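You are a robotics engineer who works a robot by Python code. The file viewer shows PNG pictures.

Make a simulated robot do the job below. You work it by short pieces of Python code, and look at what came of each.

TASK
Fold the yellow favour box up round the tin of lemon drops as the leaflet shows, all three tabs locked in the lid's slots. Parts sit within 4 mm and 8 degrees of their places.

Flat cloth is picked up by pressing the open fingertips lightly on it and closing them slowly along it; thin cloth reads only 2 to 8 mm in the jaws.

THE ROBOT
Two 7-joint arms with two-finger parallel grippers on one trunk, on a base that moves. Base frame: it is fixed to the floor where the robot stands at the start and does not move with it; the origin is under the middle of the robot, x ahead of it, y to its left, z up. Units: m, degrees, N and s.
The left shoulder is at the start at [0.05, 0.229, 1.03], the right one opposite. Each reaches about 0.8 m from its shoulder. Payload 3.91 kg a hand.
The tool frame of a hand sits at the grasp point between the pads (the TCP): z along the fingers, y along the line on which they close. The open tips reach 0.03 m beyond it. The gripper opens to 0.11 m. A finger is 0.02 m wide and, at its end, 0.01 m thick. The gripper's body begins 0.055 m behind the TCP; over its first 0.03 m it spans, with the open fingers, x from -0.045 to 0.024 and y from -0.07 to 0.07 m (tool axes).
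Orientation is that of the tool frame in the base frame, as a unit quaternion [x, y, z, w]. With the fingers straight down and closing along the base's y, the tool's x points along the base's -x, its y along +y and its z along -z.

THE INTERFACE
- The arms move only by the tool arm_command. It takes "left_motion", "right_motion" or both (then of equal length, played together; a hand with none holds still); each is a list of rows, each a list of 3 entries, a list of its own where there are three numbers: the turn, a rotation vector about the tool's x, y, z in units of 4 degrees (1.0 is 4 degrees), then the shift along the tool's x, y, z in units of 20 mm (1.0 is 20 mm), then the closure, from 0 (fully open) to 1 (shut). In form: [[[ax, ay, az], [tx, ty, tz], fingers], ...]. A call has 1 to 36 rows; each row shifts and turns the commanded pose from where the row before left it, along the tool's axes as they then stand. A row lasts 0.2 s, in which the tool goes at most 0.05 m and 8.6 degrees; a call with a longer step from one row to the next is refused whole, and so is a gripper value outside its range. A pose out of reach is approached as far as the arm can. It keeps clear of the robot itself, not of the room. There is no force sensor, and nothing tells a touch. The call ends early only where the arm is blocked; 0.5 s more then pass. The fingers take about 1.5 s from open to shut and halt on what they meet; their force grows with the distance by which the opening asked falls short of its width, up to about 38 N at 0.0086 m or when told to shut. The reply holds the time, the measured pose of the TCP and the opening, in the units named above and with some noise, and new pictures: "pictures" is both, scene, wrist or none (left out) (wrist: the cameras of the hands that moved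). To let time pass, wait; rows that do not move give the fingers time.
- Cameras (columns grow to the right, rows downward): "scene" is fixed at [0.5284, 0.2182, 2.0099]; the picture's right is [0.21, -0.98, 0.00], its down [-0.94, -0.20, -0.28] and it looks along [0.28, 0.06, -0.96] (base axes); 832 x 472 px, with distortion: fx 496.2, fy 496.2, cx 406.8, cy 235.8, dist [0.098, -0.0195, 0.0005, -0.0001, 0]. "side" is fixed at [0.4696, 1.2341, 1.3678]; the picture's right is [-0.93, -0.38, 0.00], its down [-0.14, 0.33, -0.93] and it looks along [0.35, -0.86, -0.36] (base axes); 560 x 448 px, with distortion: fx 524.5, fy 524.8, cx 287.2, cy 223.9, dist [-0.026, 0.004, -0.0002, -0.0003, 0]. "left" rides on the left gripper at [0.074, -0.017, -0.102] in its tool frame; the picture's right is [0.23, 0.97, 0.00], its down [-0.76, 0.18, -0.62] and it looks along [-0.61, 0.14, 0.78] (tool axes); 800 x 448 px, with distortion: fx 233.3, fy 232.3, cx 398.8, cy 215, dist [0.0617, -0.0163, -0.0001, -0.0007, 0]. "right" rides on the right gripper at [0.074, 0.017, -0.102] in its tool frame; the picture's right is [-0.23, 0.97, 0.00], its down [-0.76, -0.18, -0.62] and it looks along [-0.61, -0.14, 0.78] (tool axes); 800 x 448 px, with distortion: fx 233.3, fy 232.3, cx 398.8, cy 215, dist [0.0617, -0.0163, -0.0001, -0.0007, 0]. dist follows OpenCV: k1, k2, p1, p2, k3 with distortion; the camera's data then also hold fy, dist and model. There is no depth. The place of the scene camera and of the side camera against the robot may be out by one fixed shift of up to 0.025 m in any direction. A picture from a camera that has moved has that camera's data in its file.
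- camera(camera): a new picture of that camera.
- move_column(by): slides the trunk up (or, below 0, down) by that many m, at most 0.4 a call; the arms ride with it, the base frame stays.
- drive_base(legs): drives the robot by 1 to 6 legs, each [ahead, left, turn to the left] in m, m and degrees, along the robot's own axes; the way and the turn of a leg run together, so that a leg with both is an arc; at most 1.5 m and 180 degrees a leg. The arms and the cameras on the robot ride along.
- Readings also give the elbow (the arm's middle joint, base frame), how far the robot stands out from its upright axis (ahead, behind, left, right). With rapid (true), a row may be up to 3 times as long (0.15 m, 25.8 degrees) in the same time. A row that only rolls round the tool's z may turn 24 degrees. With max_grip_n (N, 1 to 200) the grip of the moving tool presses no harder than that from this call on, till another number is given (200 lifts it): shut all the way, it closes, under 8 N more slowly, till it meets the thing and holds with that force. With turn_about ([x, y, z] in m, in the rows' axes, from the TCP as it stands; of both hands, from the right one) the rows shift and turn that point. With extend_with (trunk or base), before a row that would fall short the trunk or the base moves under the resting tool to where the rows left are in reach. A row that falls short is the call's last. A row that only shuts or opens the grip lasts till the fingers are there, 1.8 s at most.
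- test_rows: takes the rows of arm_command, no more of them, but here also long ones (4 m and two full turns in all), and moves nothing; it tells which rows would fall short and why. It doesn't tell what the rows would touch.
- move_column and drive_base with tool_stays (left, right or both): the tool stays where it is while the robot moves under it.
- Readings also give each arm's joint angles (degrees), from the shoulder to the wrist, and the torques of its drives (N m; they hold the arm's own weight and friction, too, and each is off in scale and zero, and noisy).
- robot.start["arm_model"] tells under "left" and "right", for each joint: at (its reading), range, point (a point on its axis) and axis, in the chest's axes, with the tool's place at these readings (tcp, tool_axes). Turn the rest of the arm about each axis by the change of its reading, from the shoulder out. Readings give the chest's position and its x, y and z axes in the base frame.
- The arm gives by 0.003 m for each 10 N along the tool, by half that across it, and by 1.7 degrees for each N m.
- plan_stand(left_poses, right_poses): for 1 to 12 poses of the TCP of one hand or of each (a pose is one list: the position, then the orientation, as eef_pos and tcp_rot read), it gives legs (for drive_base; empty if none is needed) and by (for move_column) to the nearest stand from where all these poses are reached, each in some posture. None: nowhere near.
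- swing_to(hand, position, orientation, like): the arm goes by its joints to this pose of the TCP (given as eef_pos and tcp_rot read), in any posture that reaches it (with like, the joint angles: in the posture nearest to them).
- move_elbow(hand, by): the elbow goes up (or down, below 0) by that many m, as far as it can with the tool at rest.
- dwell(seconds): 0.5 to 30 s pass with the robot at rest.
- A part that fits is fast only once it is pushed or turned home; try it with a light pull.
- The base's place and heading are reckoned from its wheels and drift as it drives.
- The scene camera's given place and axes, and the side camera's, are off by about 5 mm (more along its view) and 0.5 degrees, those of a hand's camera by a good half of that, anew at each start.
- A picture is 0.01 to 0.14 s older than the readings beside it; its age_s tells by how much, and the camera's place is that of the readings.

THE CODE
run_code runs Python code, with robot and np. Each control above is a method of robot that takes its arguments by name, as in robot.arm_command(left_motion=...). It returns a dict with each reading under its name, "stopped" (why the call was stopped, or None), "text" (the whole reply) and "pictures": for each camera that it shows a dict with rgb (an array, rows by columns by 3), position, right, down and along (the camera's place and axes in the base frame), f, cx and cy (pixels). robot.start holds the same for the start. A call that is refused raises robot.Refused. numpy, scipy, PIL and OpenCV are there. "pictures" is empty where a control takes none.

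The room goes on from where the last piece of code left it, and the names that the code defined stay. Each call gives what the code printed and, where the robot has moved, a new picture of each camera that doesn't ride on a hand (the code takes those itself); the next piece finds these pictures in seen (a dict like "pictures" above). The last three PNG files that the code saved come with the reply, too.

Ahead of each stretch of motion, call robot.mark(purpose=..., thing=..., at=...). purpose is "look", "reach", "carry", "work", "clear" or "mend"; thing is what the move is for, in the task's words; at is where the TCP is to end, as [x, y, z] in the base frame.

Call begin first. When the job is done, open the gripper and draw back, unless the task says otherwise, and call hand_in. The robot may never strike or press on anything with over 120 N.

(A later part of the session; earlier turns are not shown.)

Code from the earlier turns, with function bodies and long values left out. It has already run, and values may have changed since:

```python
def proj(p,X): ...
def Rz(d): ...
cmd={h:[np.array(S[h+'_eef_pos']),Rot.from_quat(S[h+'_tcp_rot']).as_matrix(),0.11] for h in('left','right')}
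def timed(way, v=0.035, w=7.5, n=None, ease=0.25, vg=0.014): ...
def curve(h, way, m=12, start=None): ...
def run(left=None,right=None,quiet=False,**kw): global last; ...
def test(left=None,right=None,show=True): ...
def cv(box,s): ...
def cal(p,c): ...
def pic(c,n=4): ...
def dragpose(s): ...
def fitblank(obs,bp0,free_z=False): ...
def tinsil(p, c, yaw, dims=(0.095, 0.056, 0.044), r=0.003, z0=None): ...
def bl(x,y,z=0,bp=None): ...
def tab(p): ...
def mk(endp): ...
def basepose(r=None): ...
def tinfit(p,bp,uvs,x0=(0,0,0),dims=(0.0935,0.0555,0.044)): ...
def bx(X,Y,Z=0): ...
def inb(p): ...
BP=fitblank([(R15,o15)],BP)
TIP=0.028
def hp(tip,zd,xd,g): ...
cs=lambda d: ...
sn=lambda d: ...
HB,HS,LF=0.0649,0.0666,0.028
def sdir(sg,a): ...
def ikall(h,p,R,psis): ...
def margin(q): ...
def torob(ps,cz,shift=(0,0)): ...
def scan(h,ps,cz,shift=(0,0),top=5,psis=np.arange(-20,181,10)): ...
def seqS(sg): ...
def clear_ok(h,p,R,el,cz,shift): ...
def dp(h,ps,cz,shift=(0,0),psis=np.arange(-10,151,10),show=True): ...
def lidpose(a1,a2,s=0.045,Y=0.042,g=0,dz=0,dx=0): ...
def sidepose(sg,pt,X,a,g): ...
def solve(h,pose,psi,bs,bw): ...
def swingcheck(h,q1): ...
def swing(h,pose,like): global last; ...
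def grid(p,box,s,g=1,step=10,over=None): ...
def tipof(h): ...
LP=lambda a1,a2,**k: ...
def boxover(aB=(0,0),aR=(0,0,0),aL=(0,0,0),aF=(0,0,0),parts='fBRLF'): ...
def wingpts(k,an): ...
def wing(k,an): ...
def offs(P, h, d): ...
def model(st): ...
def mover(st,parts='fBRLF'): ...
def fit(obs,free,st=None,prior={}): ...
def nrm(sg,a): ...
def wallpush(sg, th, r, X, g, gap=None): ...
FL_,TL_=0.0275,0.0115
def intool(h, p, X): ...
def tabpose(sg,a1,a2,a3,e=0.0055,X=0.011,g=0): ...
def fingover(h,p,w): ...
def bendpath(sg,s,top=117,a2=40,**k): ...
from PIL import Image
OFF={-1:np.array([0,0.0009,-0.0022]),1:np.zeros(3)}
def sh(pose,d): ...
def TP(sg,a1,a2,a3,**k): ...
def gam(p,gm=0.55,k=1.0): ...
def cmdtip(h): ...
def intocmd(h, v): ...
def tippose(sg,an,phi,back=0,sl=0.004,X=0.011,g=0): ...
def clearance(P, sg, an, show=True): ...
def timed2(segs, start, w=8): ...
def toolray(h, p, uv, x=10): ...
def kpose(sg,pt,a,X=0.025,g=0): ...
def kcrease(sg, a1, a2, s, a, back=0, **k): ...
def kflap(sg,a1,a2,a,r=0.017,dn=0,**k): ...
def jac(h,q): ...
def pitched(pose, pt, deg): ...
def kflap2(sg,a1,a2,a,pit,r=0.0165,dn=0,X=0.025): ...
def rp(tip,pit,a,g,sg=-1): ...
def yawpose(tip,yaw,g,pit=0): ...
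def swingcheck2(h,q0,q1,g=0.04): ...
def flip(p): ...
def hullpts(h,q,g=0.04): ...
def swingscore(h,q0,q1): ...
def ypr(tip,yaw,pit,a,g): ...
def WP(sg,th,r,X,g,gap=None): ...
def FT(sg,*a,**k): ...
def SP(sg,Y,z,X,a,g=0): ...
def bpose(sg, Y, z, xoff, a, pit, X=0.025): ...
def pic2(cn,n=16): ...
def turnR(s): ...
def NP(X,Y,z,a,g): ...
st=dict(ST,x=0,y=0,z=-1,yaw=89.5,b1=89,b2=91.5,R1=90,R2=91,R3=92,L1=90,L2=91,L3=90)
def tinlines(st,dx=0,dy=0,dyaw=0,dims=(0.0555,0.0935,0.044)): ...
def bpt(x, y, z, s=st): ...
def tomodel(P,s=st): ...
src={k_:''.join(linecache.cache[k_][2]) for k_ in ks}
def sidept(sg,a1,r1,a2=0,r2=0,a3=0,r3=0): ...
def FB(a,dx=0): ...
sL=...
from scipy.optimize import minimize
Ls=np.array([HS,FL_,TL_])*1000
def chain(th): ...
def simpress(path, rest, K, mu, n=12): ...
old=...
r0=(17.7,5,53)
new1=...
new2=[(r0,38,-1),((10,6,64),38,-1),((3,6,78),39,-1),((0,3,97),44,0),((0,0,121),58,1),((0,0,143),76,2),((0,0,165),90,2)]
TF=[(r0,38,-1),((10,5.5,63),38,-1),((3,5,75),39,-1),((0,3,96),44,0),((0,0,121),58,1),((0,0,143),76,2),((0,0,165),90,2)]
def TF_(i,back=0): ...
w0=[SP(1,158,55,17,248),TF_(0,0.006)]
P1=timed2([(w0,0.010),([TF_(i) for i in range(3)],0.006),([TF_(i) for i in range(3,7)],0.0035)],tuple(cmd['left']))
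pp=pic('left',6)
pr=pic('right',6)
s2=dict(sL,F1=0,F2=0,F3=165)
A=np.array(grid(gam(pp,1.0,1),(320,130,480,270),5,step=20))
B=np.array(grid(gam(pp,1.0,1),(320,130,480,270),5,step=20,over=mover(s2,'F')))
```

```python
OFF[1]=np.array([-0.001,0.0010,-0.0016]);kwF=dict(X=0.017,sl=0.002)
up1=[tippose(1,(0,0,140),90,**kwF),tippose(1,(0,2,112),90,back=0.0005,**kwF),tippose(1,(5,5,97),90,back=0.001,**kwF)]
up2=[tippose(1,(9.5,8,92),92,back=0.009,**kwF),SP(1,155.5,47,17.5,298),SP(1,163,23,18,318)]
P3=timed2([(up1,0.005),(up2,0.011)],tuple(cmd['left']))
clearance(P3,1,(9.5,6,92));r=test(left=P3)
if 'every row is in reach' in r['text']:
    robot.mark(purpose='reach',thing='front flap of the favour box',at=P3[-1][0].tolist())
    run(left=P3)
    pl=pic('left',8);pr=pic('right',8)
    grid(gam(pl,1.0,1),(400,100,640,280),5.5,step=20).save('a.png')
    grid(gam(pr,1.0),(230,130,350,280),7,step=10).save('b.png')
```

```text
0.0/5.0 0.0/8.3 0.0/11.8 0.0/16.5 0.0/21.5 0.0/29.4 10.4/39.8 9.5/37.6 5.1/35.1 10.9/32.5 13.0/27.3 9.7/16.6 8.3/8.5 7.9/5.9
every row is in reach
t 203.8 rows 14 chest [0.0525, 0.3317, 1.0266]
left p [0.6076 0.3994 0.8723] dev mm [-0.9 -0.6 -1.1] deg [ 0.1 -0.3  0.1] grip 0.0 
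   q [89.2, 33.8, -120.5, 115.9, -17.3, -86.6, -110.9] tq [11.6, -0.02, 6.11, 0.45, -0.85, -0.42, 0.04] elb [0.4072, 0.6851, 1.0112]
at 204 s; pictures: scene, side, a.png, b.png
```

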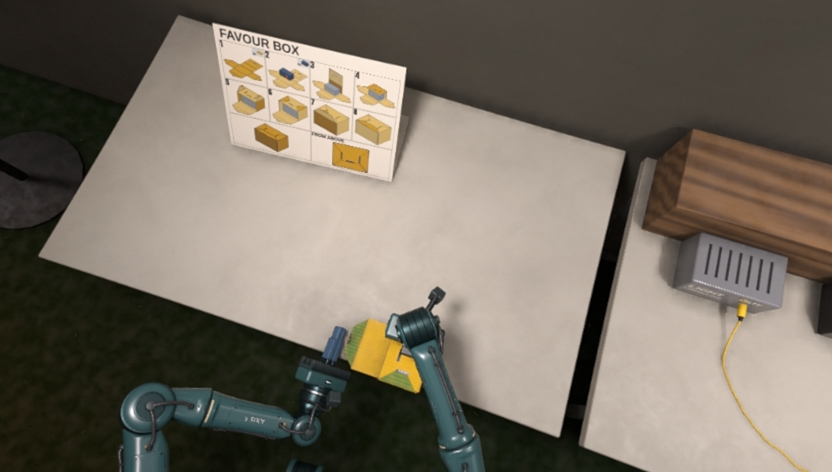

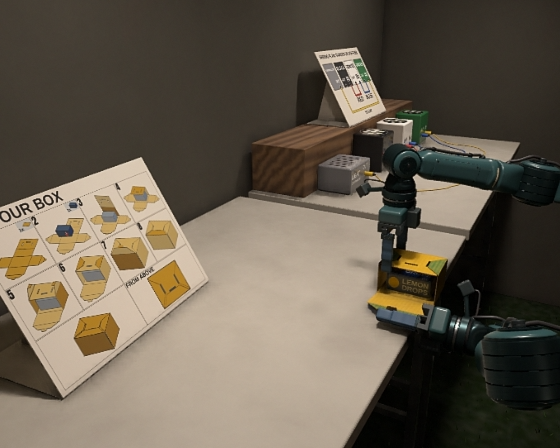

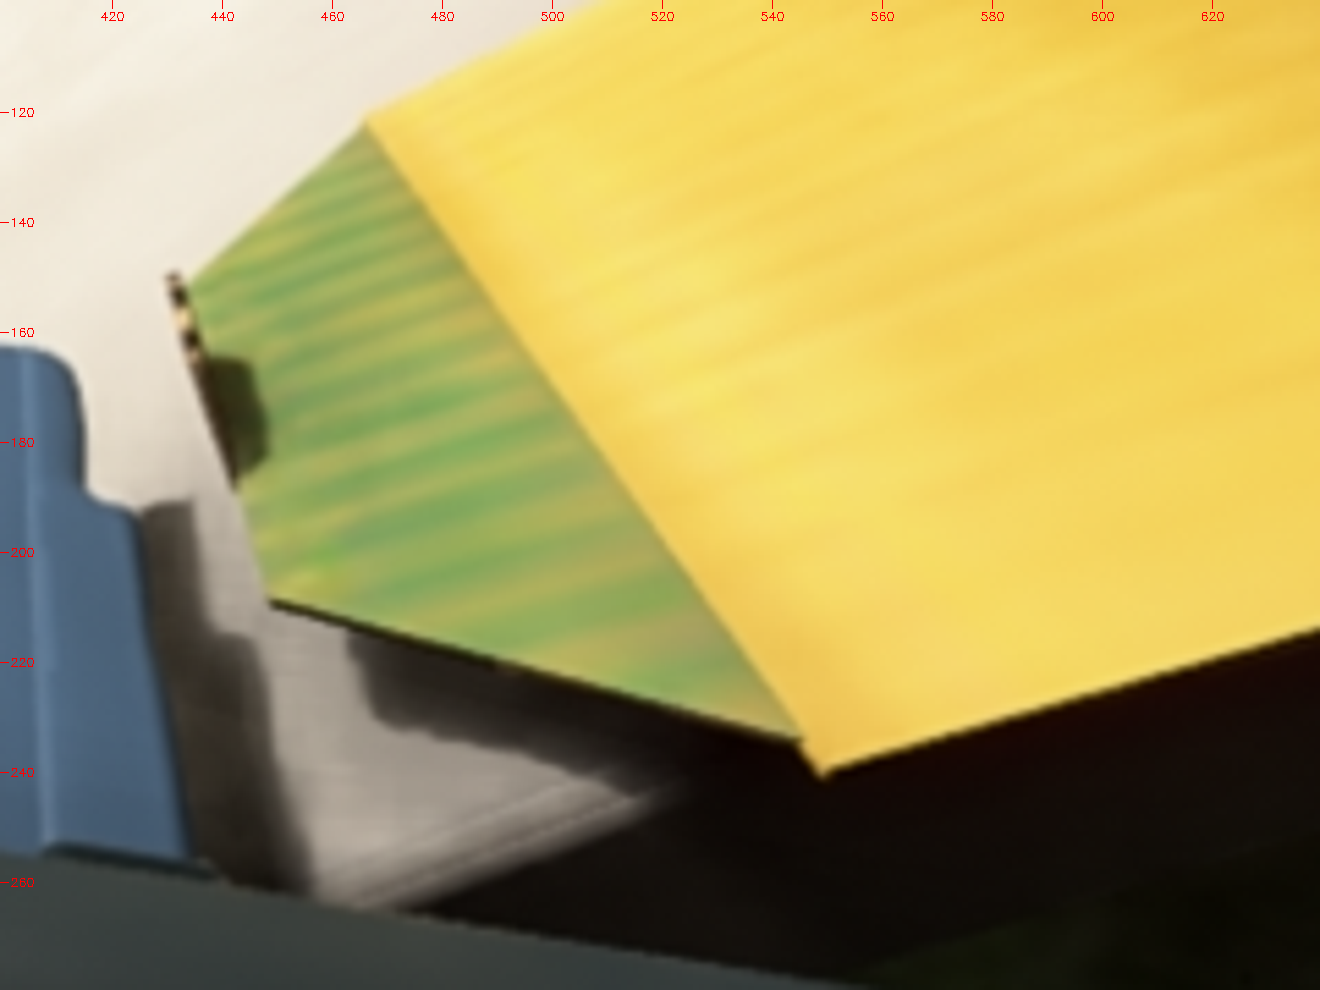

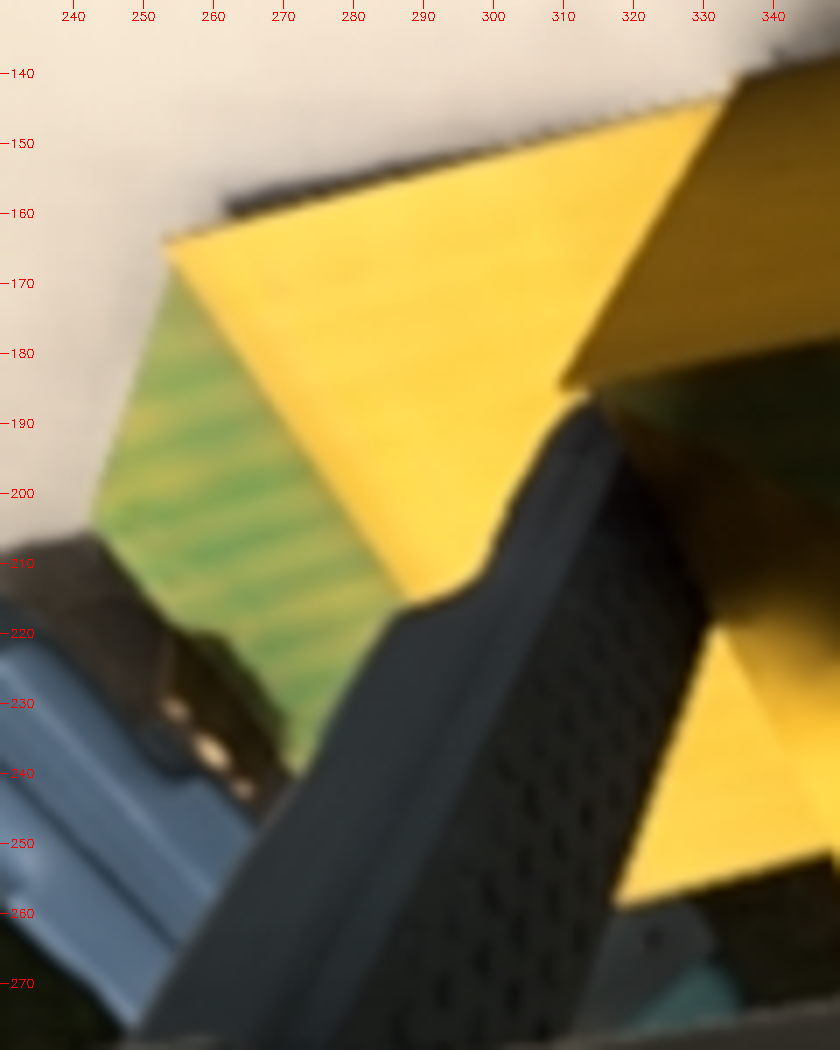

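```python
pl2=pic2('left',12);pr2=pic2('right',12)
c=cv((400,100,640,280),5.5);c2=cv((230,130,350,280),7)
oL={'Fw-':c(366,117),'Fw+':c(822,779),'Fr+':c(801,741),'Ff+':c(270,602),'Ft-':c(173,273),'Ft+':c(199,365),'Fb+':c(235,490)}
oR={'Fw-':c2(160,241),'Ff-':c2(91,518),'Fb-':c2(172,628),'Ft-':c2(164,700),'Ft+':c2(255,800),'Fw+':c2(615,907),'Fh-':c2(733,95)}
s0=dict(sL,F1=9,F2=5,F3=90)
sL2=fit([(pl2,oL)],['x','y','z','yaw','F1','F2','F3'],s0,prior={'x':(-1,3),'y':(0,3),'z':(-1,1.5),'yaw':(90,1)})
D=model(sL2)
for kk in list(oL)+['Fh+']: print(kk,intocmd('left',intool('left',pl2,D[kk])).round(1),(proj(pl2,[D[kk]])[0]-oL.get(kk,(0,0))).round(1))
sR2=fit([(pr2,oR)],['x','y','z','yaw','F1','F2','F3'],s0,prior={'x':(0,3),'y':(0,3),'z':(-1,2),'yaw':(89.5,1)})
D=model(sR2)
for kk in oR: print(kk,intocmd('right',intool('right',pr2,D[kk])).round(1),(proj(pr2,[D[kk]])[0]-oR[kk]).round(1))
A=np.array(grid(gam(pl2,0.8,1),(420,135,470,220),11,step=10));B=np.array(grid(gam(pl2,0.8,1),(420,135,470,220),11,step=10,over=mover(sL2,'F')))
Image.fromarray(np.hstack([A,B])).save('a.png')
A=np.array(grid(gam(pr2,0.55,1),(235,195,285,260),12,step=10));B=np.array(grid(gam(pr2,0.55,1),(235,195,285,260),12,step=10,over=mover(sR2,'F')))
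Image.fromarray(np.hstack([A,B])).save('b.png')
grid(gam(pl2,0.8,1),(400,0,800,300),3.3,step=20,over=mover(sL2,'FBf')).save('c.png')
```

```text
rms 0.51 x=-3.9±0.7 y=-0.5±0.3 z=-1.0±1.5 yaw=89.2±0.2 F1=7.9±1.4 F2=5.6±1.7 F3=90.6±1.9
Fw- [ 58.4 111.9   7.8] [0.4 0.6]
Fw+ [-58.9 113.4   8.1] [ 0.3 -0.9]
Fr+ [-56.4 113.4   8.1] [0.1 0.5]
Ff+ [-29.6 139.8  14.4] [-0.9  0.3]
Ft- [  9.2 136.5  25.4] [0.5 0.8]
Ft+ [ -9.  136.7  25.5] [-0.3 -0.3]
Fb+ [-12.2 139.6  14.3] [-0.1 -0.5]
Fh+ [-59.8  47.4  -0.9] [845.5 150.5]
rms 0.41 x=-1.9±0.7 y=0.5±0.7 z=-0.9±1.6 yaw=90.0±0.3 F1=7.2±1.3 F2=6.6±2.7 F3=91.8±2.9
Fw- [ 58.4 112.1   8.8] [0.6 0.2]
Ff- [ 29.4 138.8  15.4] [-0.9  0.4]
Fb- [ 12.  138.8  15.4] [-0.  -0.2]
Ft- [  8.8 135.7  26.4] [ 0.3 -0.3]
Ft+ [ -9.4 135.7  26.4] [-0.6 -0.4]
Fw+ [-59.  112.    8.8] [0.7 0.2]
Fh- [58.5 46.   0.6] [-0. -0.]
at 204 s; pictures: a.png, b.png, c.png
```

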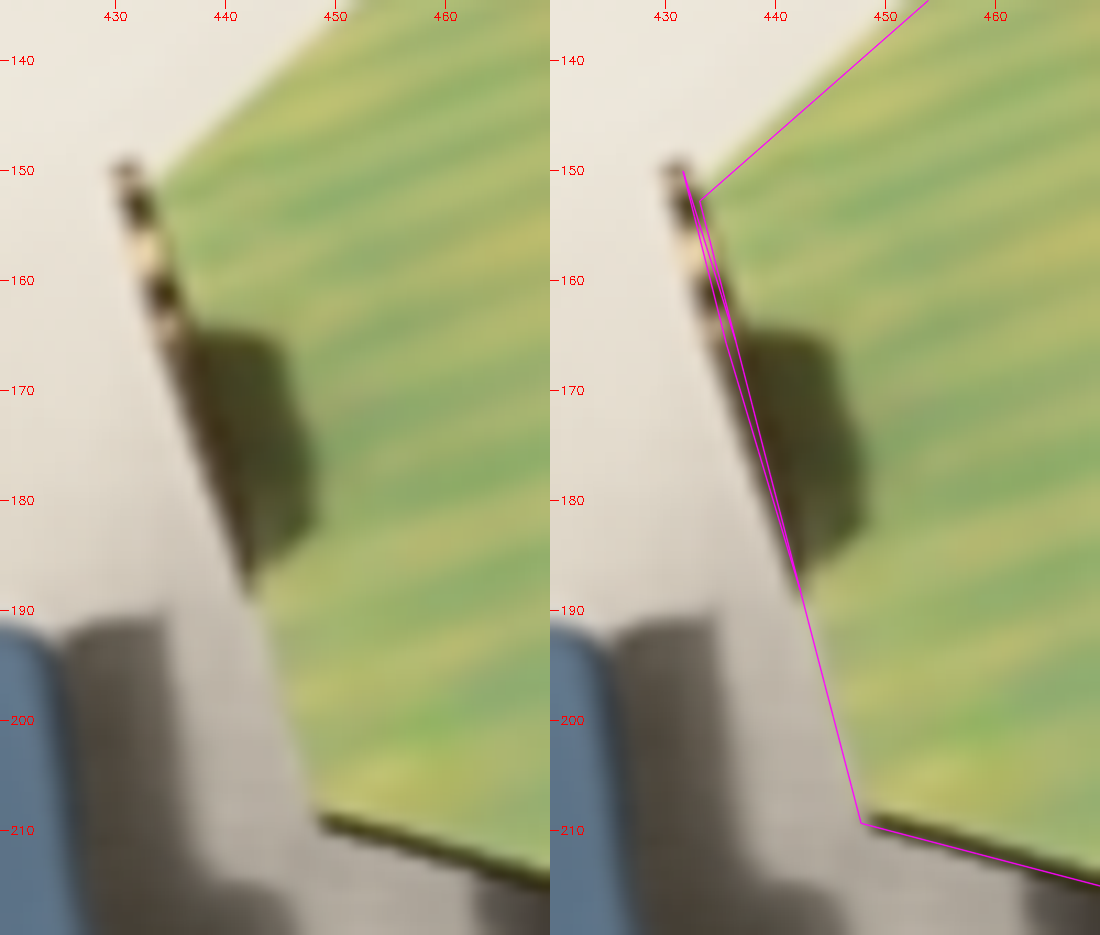

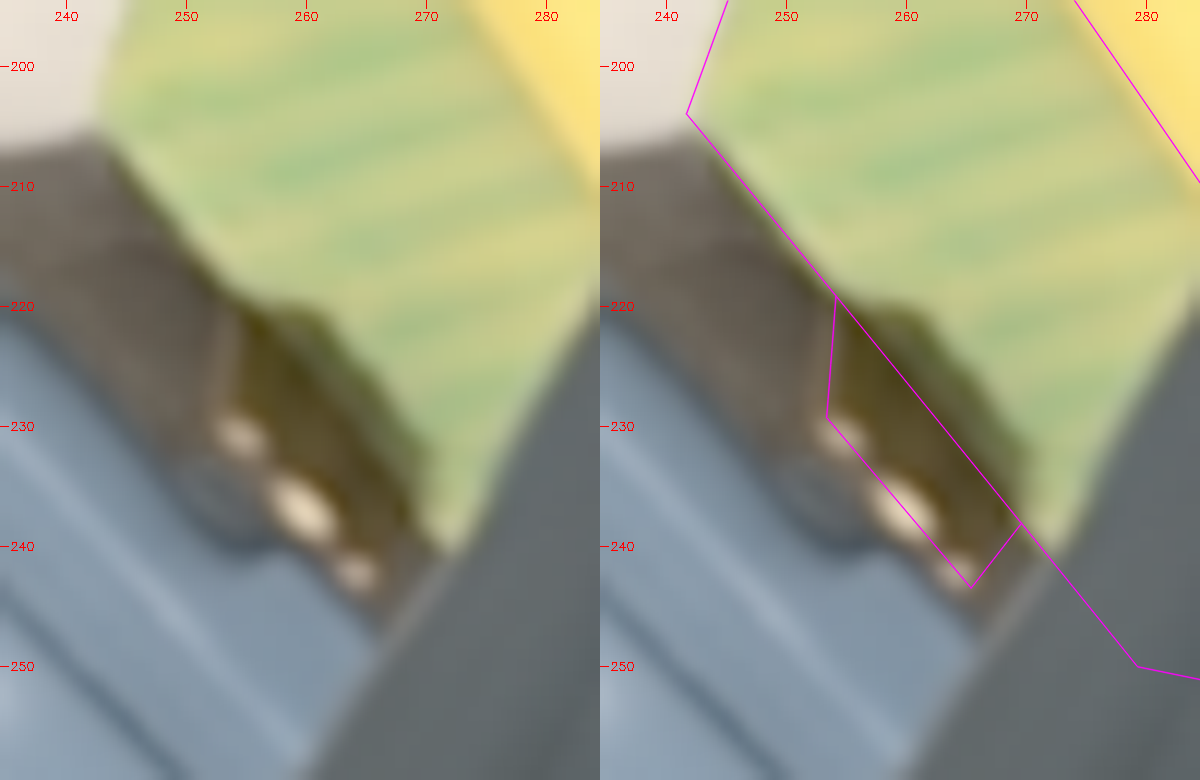

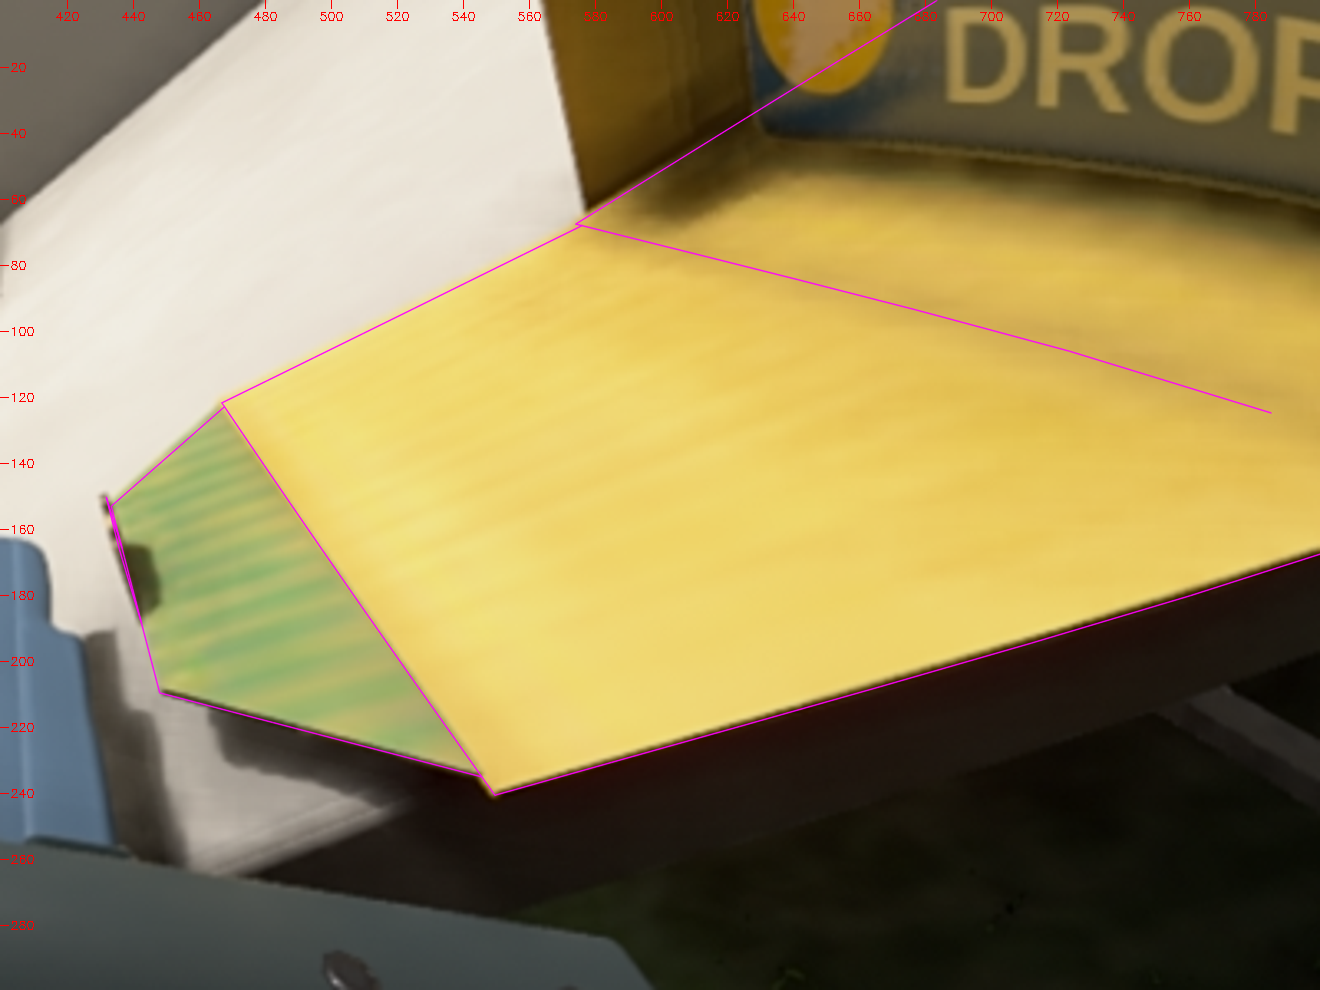

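```python
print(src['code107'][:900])
Rr=cmd['right'][1];print((Rz(BP[3]+180).T@Rr).round(3))
def RT(X,Y,z,g,R=None):
    R=Rr if R is None else R
    return (bx(X/1000,Y/1000,z/1000)-TIP*R[:,2],R,g)
t0=cmdtip('right')
Q0=[RT(*t0,0.097)]
Qa=timed(curve('right',[RT(t0[0]-1,-1.5,64,0.097),RT(36,-8,75,0.085),RT(5,-48,76,0.02),RT(-11,-59,69,0.0),RT(-12,-58.5,57,0),RT(-12,-56.3,52,0)],start=Q0[0]),v=0.014,vg=0.0145)
Q=Q0+Qa
for p,R,g in Q: print((inb(p+TIP*R[:,2])*1000).round(1).tolist(),round(g*1000))
OFF[1]=np.array([-0.0003,0.0011,-0.0012])
w1=[kcrease(1,7.6,6,0.0045,335,back=0.004,X=0.018),kcrease(1,8.6,8,0.0062,333,X=0.017),kcrease(1,20,13,0.009,328,X=0.015),kflap(1,35,17,326,r=0.0168,X=0.013)]
rr=0.0163
w2=[kflap2(1,50,18,330,0,r=rr,X=0.011),kflap2(1,66,20,335,1,r=rr,X=0.010),kflap2(1,80,22,341,2,r=rr,X=0.010),kflap2(1,87.5,31,346,3,r=rr,X=0.010)]
w3=[kflap2(1,88.5,44,350,4,r=rr,X=0.010),kflap2(1,88.5,55,354,4,r=rr,X=0.010)]
P=timed2([(w1,0.007),(w2,0.012),(w3,0.004)],tuple(cmd['left']))
clearance(P[:8],1,(7.6,6,91))
print([(inb(p+TIP*R[:,2])*1000).round().astype(int).tolist() for p,R,g in P])
L0=tuple(cmd['left']);n0=len(Q)-2
r=test(left=[L0]*n0+P+[bpose(1,19.6,61.5,3,364,5,X=0.010)],right=Q)
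```

```text
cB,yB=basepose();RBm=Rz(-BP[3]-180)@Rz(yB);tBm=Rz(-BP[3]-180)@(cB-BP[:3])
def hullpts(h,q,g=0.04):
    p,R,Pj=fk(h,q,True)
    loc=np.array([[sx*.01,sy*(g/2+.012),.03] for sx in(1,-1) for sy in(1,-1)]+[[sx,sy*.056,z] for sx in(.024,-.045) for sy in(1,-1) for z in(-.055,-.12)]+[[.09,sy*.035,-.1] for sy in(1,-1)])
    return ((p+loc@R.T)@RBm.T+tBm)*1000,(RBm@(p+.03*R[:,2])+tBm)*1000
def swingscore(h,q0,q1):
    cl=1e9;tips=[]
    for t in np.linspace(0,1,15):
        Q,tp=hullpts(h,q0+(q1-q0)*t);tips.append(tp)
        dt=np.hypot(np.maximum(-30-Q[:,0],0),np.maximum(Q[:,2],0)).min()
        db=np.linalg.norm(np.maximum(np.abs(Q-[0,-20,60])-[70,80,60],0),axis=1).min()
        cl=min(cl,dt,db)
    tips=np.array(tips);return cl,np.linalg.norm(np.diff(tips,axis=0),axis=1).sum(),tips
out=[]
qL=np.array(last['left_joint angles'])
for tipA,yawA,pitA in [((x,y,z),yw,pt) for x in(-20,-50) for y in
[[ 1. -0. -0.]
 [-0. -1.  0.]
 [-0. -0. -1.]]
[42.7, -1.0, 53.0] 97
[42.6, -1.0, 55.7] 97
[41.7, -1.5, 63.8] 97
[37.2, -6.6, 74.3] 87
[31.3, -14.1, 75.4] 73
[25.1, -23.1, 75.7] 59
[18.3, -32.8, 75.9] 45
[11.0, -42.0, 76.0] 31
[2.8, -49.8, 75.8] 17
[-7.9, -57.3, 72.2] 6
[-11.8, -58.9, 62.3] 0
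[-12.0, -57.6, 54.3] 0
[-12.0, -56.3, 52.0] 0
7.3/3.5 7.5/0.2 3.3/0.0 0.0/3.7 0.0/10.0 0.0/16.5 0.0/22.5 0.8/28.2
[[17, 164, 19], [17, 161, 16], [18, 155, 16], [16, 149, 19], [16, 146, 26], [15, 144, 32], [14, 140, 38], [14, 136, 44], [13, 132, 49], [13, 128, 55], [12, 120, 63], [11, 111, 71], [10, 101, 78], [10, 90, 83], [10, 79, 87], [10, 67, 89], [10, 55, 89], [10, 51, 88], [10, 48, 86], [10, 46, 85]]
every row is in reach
at 204 s; pictures: scene, side
```

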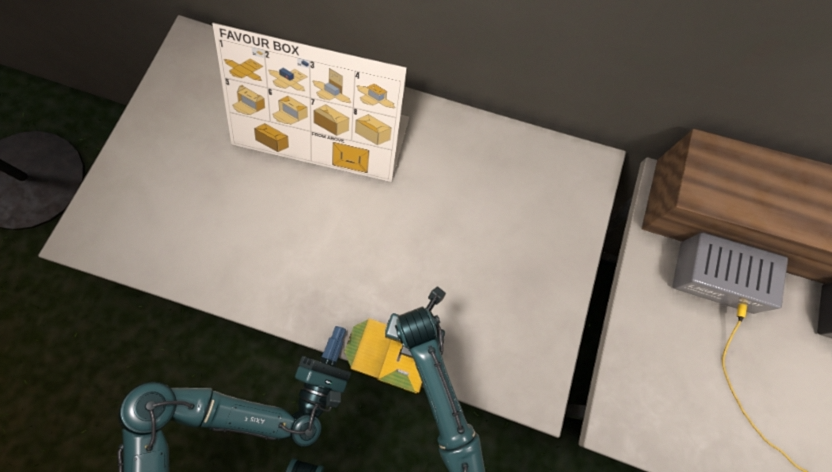

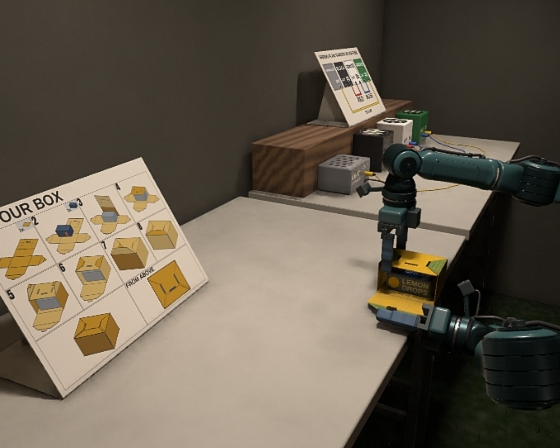

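```python
Qa=timed(curve('right',[RT(t0[0]-1,-1.5,64,0.097),RT(36,-8,75,0.083),RT(8,-45,77,0.014),RT(-3,-55,76,0.0),RT(-11,-59.5,69,0.0),RT(-12,-58.7,57,0),RT(-12,-56.3,52,0)],start=Q0[0]),v=0.013,vg=0.0145)
Q=Q0+Qa
print([((inb(p+TIP*R[:,2])*1000).round().astype(int).tolist(),round(g*1000)) for p,R,g in Q])
w1=[kcrease(1,7.6,6,0.004,336,back=0.004,X=0.018),kcrease(1,8.6,8,0.0056,334,X=0.017),kcrease(1,20,13,0.009,328,X=0.015),kflap(1,35,17,326,r=0.0168,X=0.013)]
P=timed2([(w1,0.007)],tuple(cmd['left']));clearance(P[:6],1,(7.6,6,91))
robot.mark(purpose='reach',thing='back wall of the favour box, to steady it',at=Q[-1][0].tolist())
run(right=Q0)
ok=run(right=Qa)
pr=pic('right',6);pl=pic('left',4)
grid(gam(pr,1.0),(200,100,560,300),3.6,step=20,over=mover(dict(sR2,F1=7.5),'BF')).save('a.png')
grid(gam(pl,0.8,1),(400,0,800,300),3,step=20,over=mover(sL2,'FBf')).save('b.png')
```

```text
[([43, -1, 53], 97), ([43, -1, 56], 97), ([42, -1, 63], 97), ([38, -6, 73], 87), ([33, -12, 76], 73), ([27, -20, 76], 59), ([22, -28, 77], 45), ([16, -36, 77], 31), ([9, -44, 77], 17), ([1, -52, 77], 5), ([-9, -58, 73], 0), ([-12, -59, 61], 0), ([-12, -58, 54], 0), ([-12, -56, 52], 0)]
7.3/4.0 7.4/1.0 4.4/0.7 0.0/3.6 0.0/9.6 0.0/16.0
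t 204.3 rows 1 chest [0.0525, 0.3317, 1.0267]
right p [0.644  0.2307 0.9343] dev mm [-0.9  0.3  1.3] deg [-0.   0.   0.1] grip 0.0973 
   q [96.9, 0.4, -81.2, 39.3, 87.7, -100.9, -140.8] tq [17.1, 0.08, 3.49, 1.67, 0.07, -0.07, 0.02] elb [0.3876, 0.087, 1.0676]
t 207.4 rows 13 chest [0.0529, 0.3322, 1.0293]
right p [0.5842 0.1812 0.9395] dev mm [-0.6  0.2  7.5] deg [ 0.5 -0.5  0.1] grip 0.0581 
   q [95.4, 19.5, -79.5, 70.6, 91.0, -102.6, -128.4] tq [9.06, 0.15, 1.83, 1.81, -0.07, -0.37, 0.08] elb [0.3666, -0.0181, 1.0582]
at 209 s; pictures: scene, side, a.png, b.png
```

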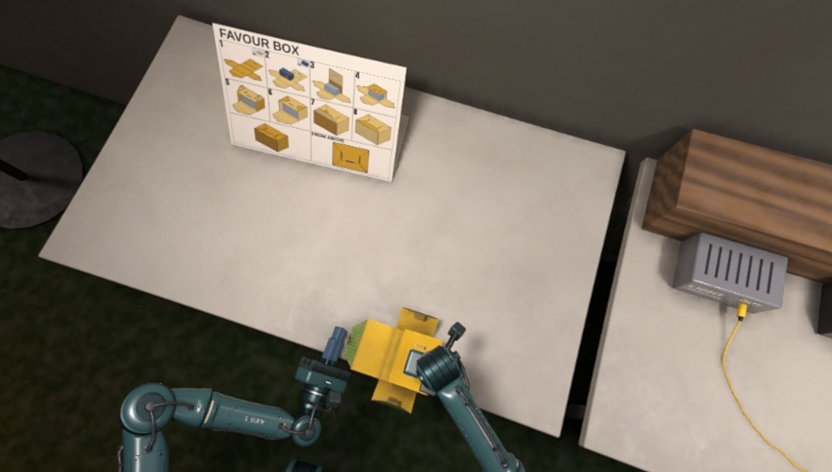

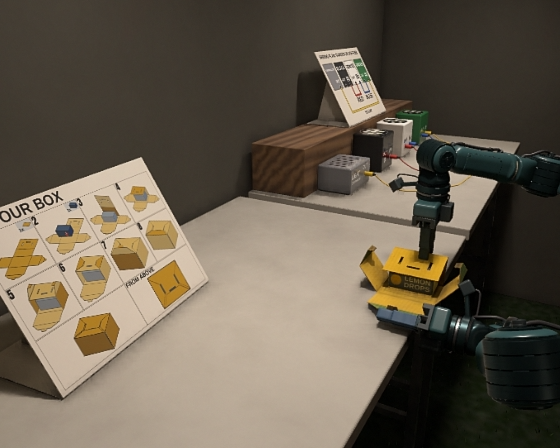

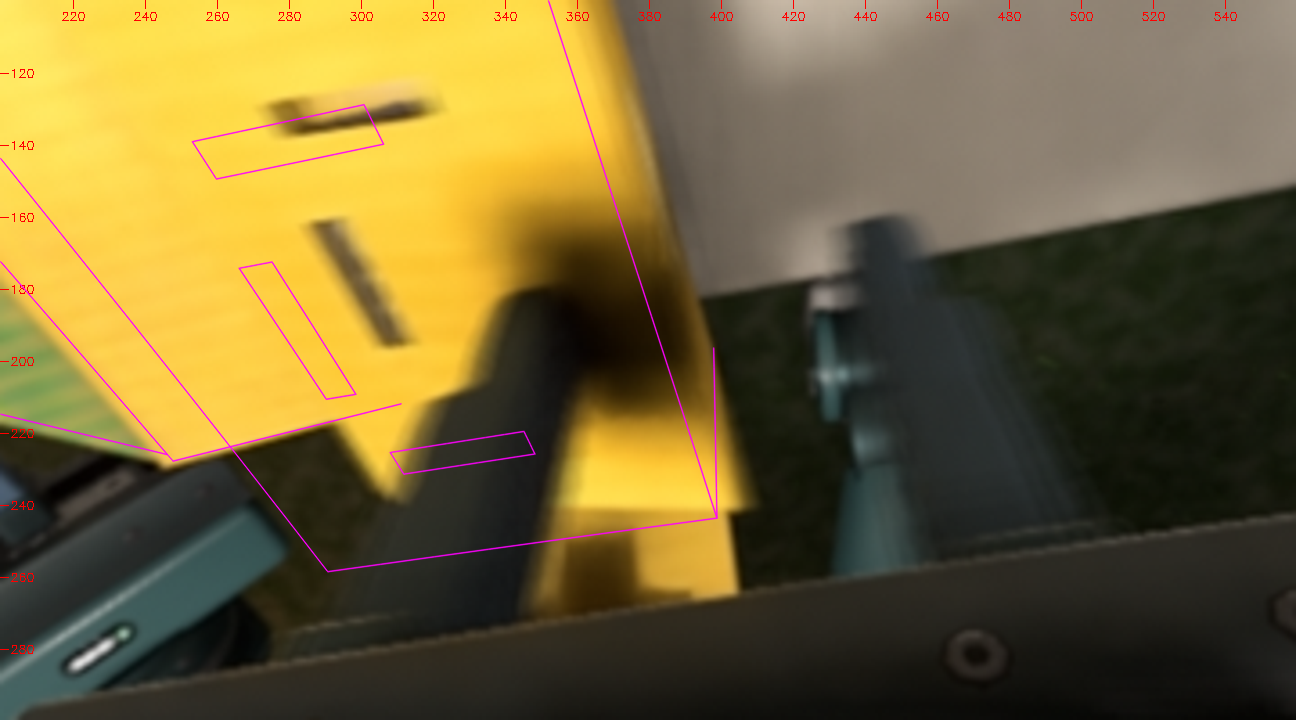

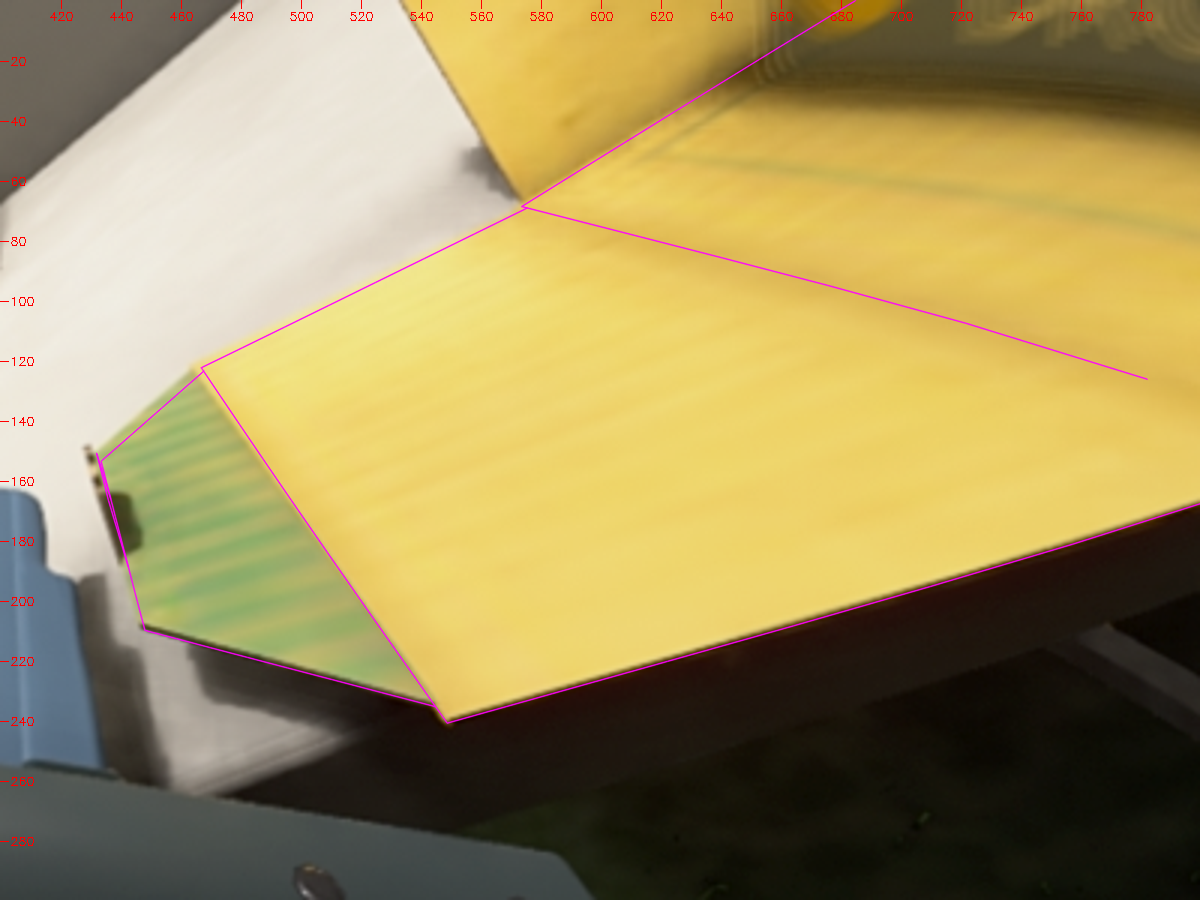

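```python
r=robot.camera(camera='right');p1=cal(r['pictures']['right'],'right');print(r['text'],{k_:v for k_,v in r.items() if k_ not in('pictures','text')})
p2=cal(robot.camera(camera='left')['pictures']['left'],'left')
p3=cal(robot.camera(camera='side')['pictures']['side'],'side')
grid(p1,(0,0,800,448),1.7,step=50).save('a.png');grid(gam(p2,0.8),(300,0,800,300),2.6,step=50).save('b.png');grid(gam(p3,0.7),(350,220,480,335),9,step=10).save('c.png')
```

```text
taken {'stopped': None, 'taken': ''}
at 212 s; pictures: a.png, b.png, c.png
```

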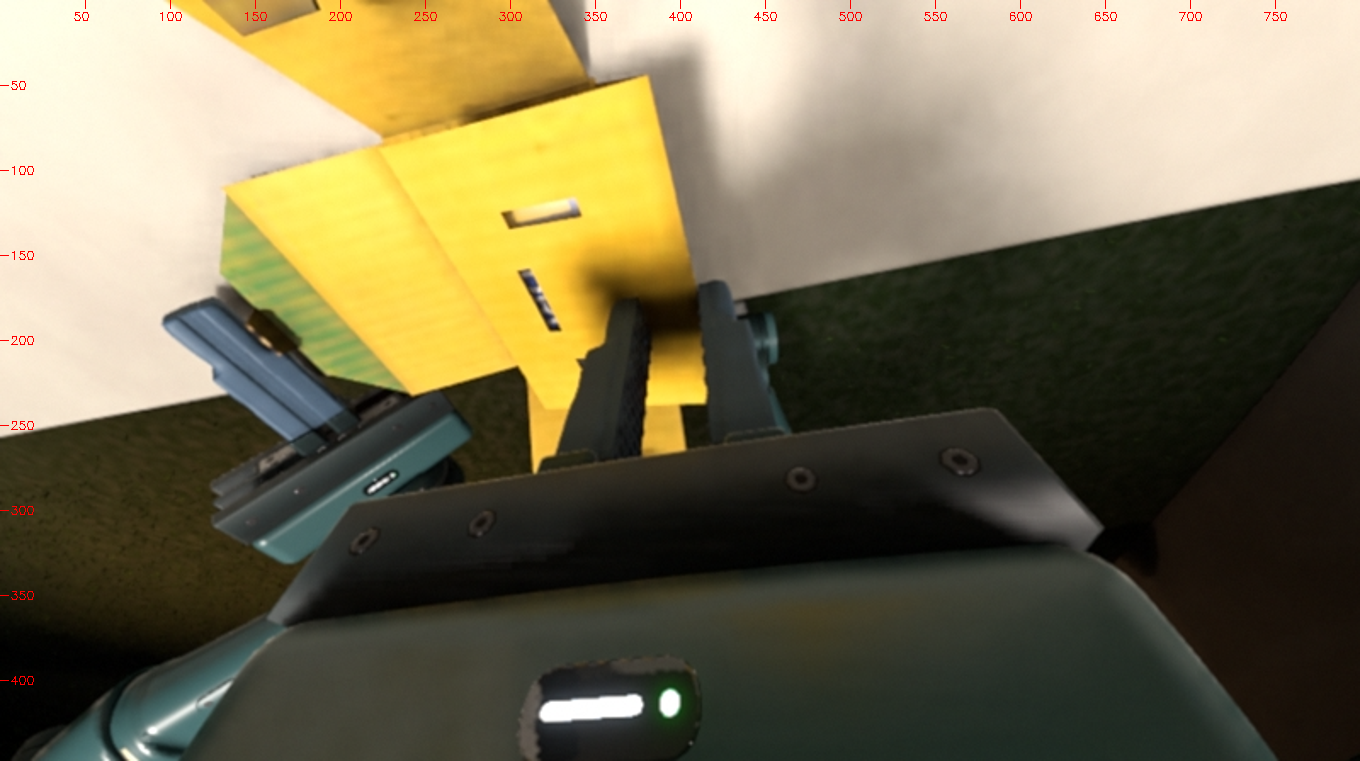

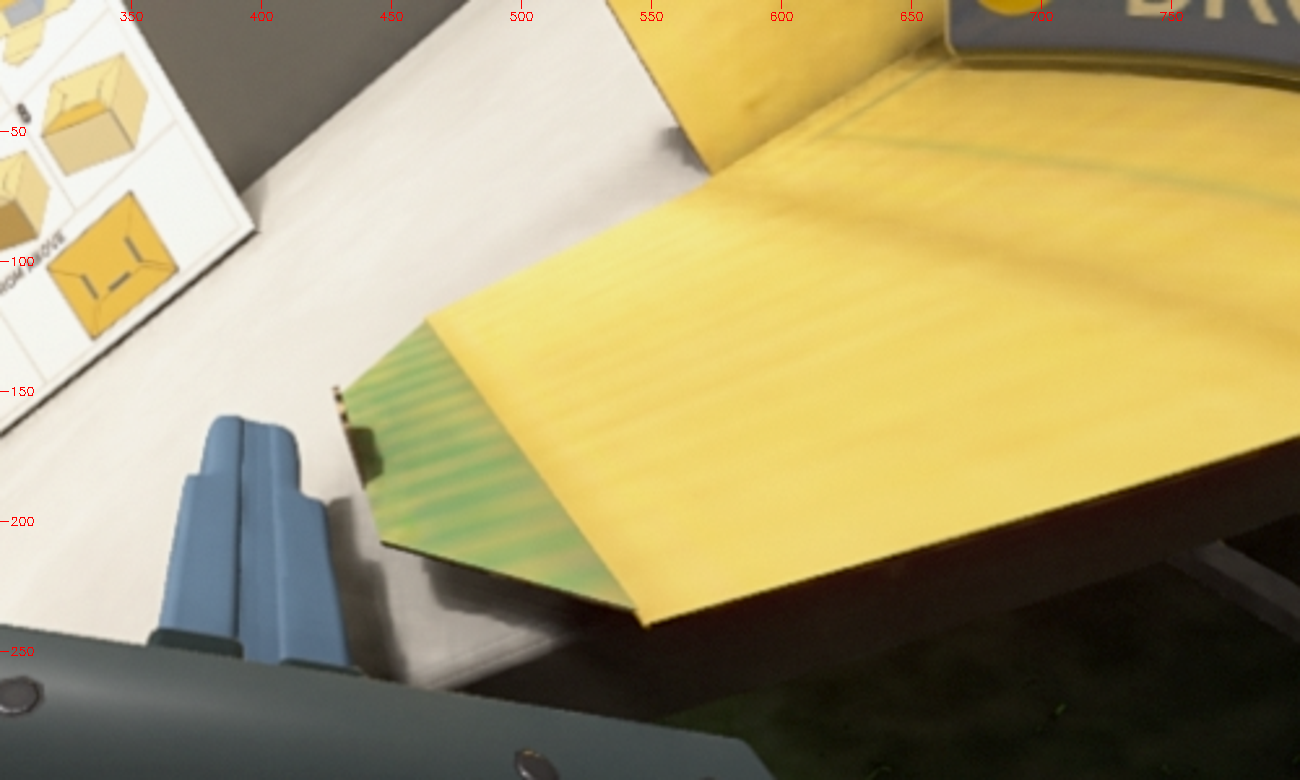

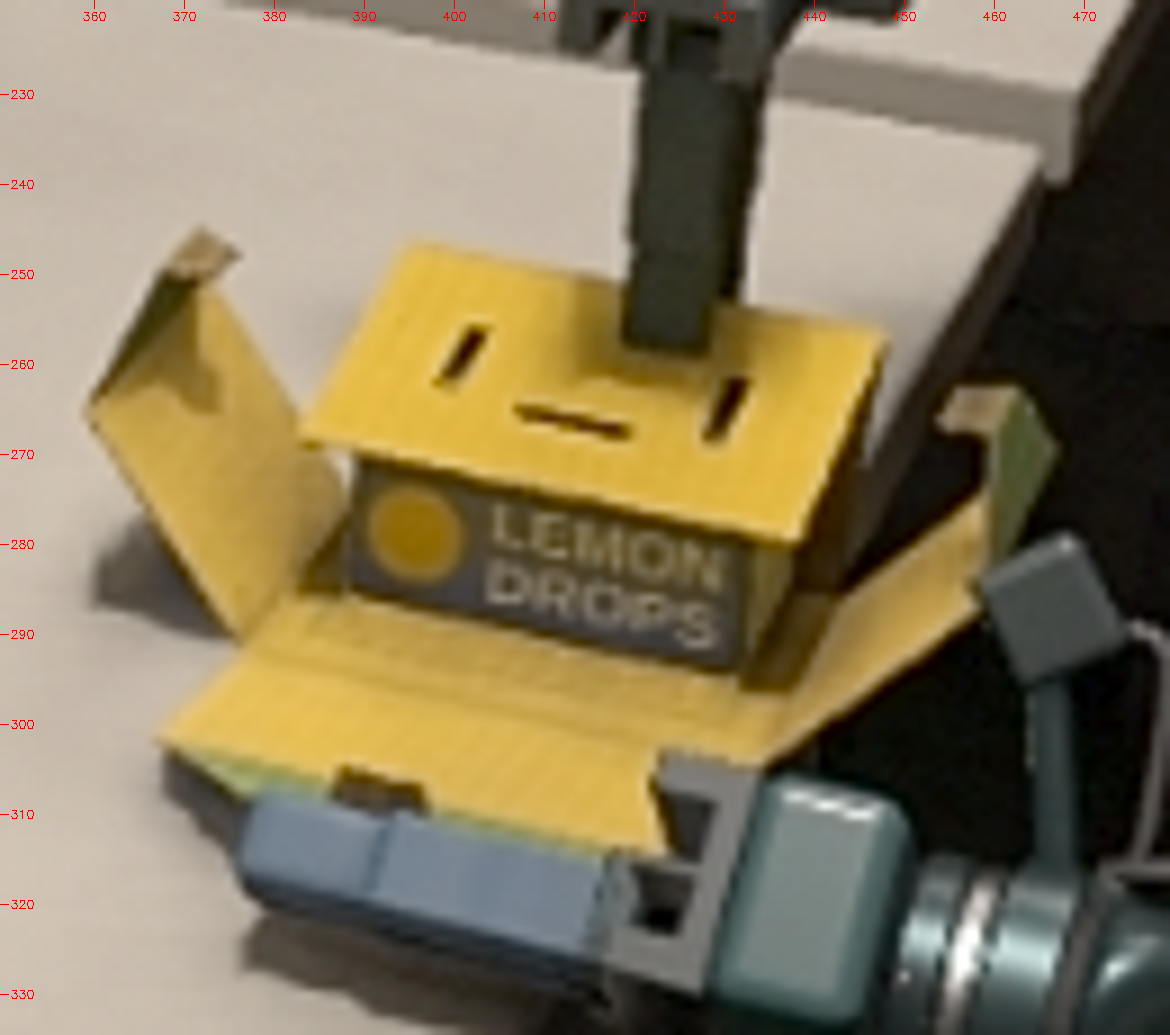

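```python
pr=pic('right',6);pl=pic('left',6);pd=pic('side',8);ps=pic('scene',8)
print(tipof('right')[0],cmdtip('right'))
grid(pr,(100,0,560,300),3,step=20).save('a.png');grid(gam(pd,0.7),(350,220,480,335),9,step=10,over=tinlines(st)+mover(st,'f')).save('c.png')
grid(gam(ps,0.8),(335,295,475,425),9,step=10,over=mover(st,'f')).save('b.png')
print(robot.start['text'][:1500])
```

```text
[-10.1812 -57.4243  56.394 ] [-12.  -56.3  52. ]
t: 0.0
left_eef_pos: [0.343, 0.2358, 1.1408]
left_tcp_rot: [-0.001, 1.0, 0.0, 0.0]
left_grip_width: 0.1098
left_joint angles: [-13.5, 138.0, 47.7, 100.8, 141.6, -100.5, 42.7]
left_joint torques: [6.16, 4.62, 4.15, -4.3, 0.01, -0.02, 0.02]
left_elbow: [0.1173, 0.4267, 1.2594]
right_eef_pos: [0.3487, -0.0501, 1.1867]
right_tcp_rot: [0.0, 1.0, 0.0, 0.0]
right_grip_width: 0.1099
right_joint angles: [132.9, 17.6, -80.6, 80.4, -49.6, 115.2, -104.2]
right_joint torques: [10.22, 1.1, 3.89, -2.19, 0.1, -0.07, 0.05]
right_elbow: [0.2654, -0.3034, 1.2402]
trunk travel left (down, up): [-0.25, 0.253]
robot x, y, heading: [0.0018, -0.0014, 0.0]
stands out: [0.394, 0.295, 0.5, 0.369]
chest position: [-0.0002, 0.0005, 1.0291]
chest axes: [[1.0, 0.0, 0.0], [0.0, 1.0, 0.0], [0.0, 0.0, 1.0]]
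at 219 s; pictures: a.png, c.png, b.png
```

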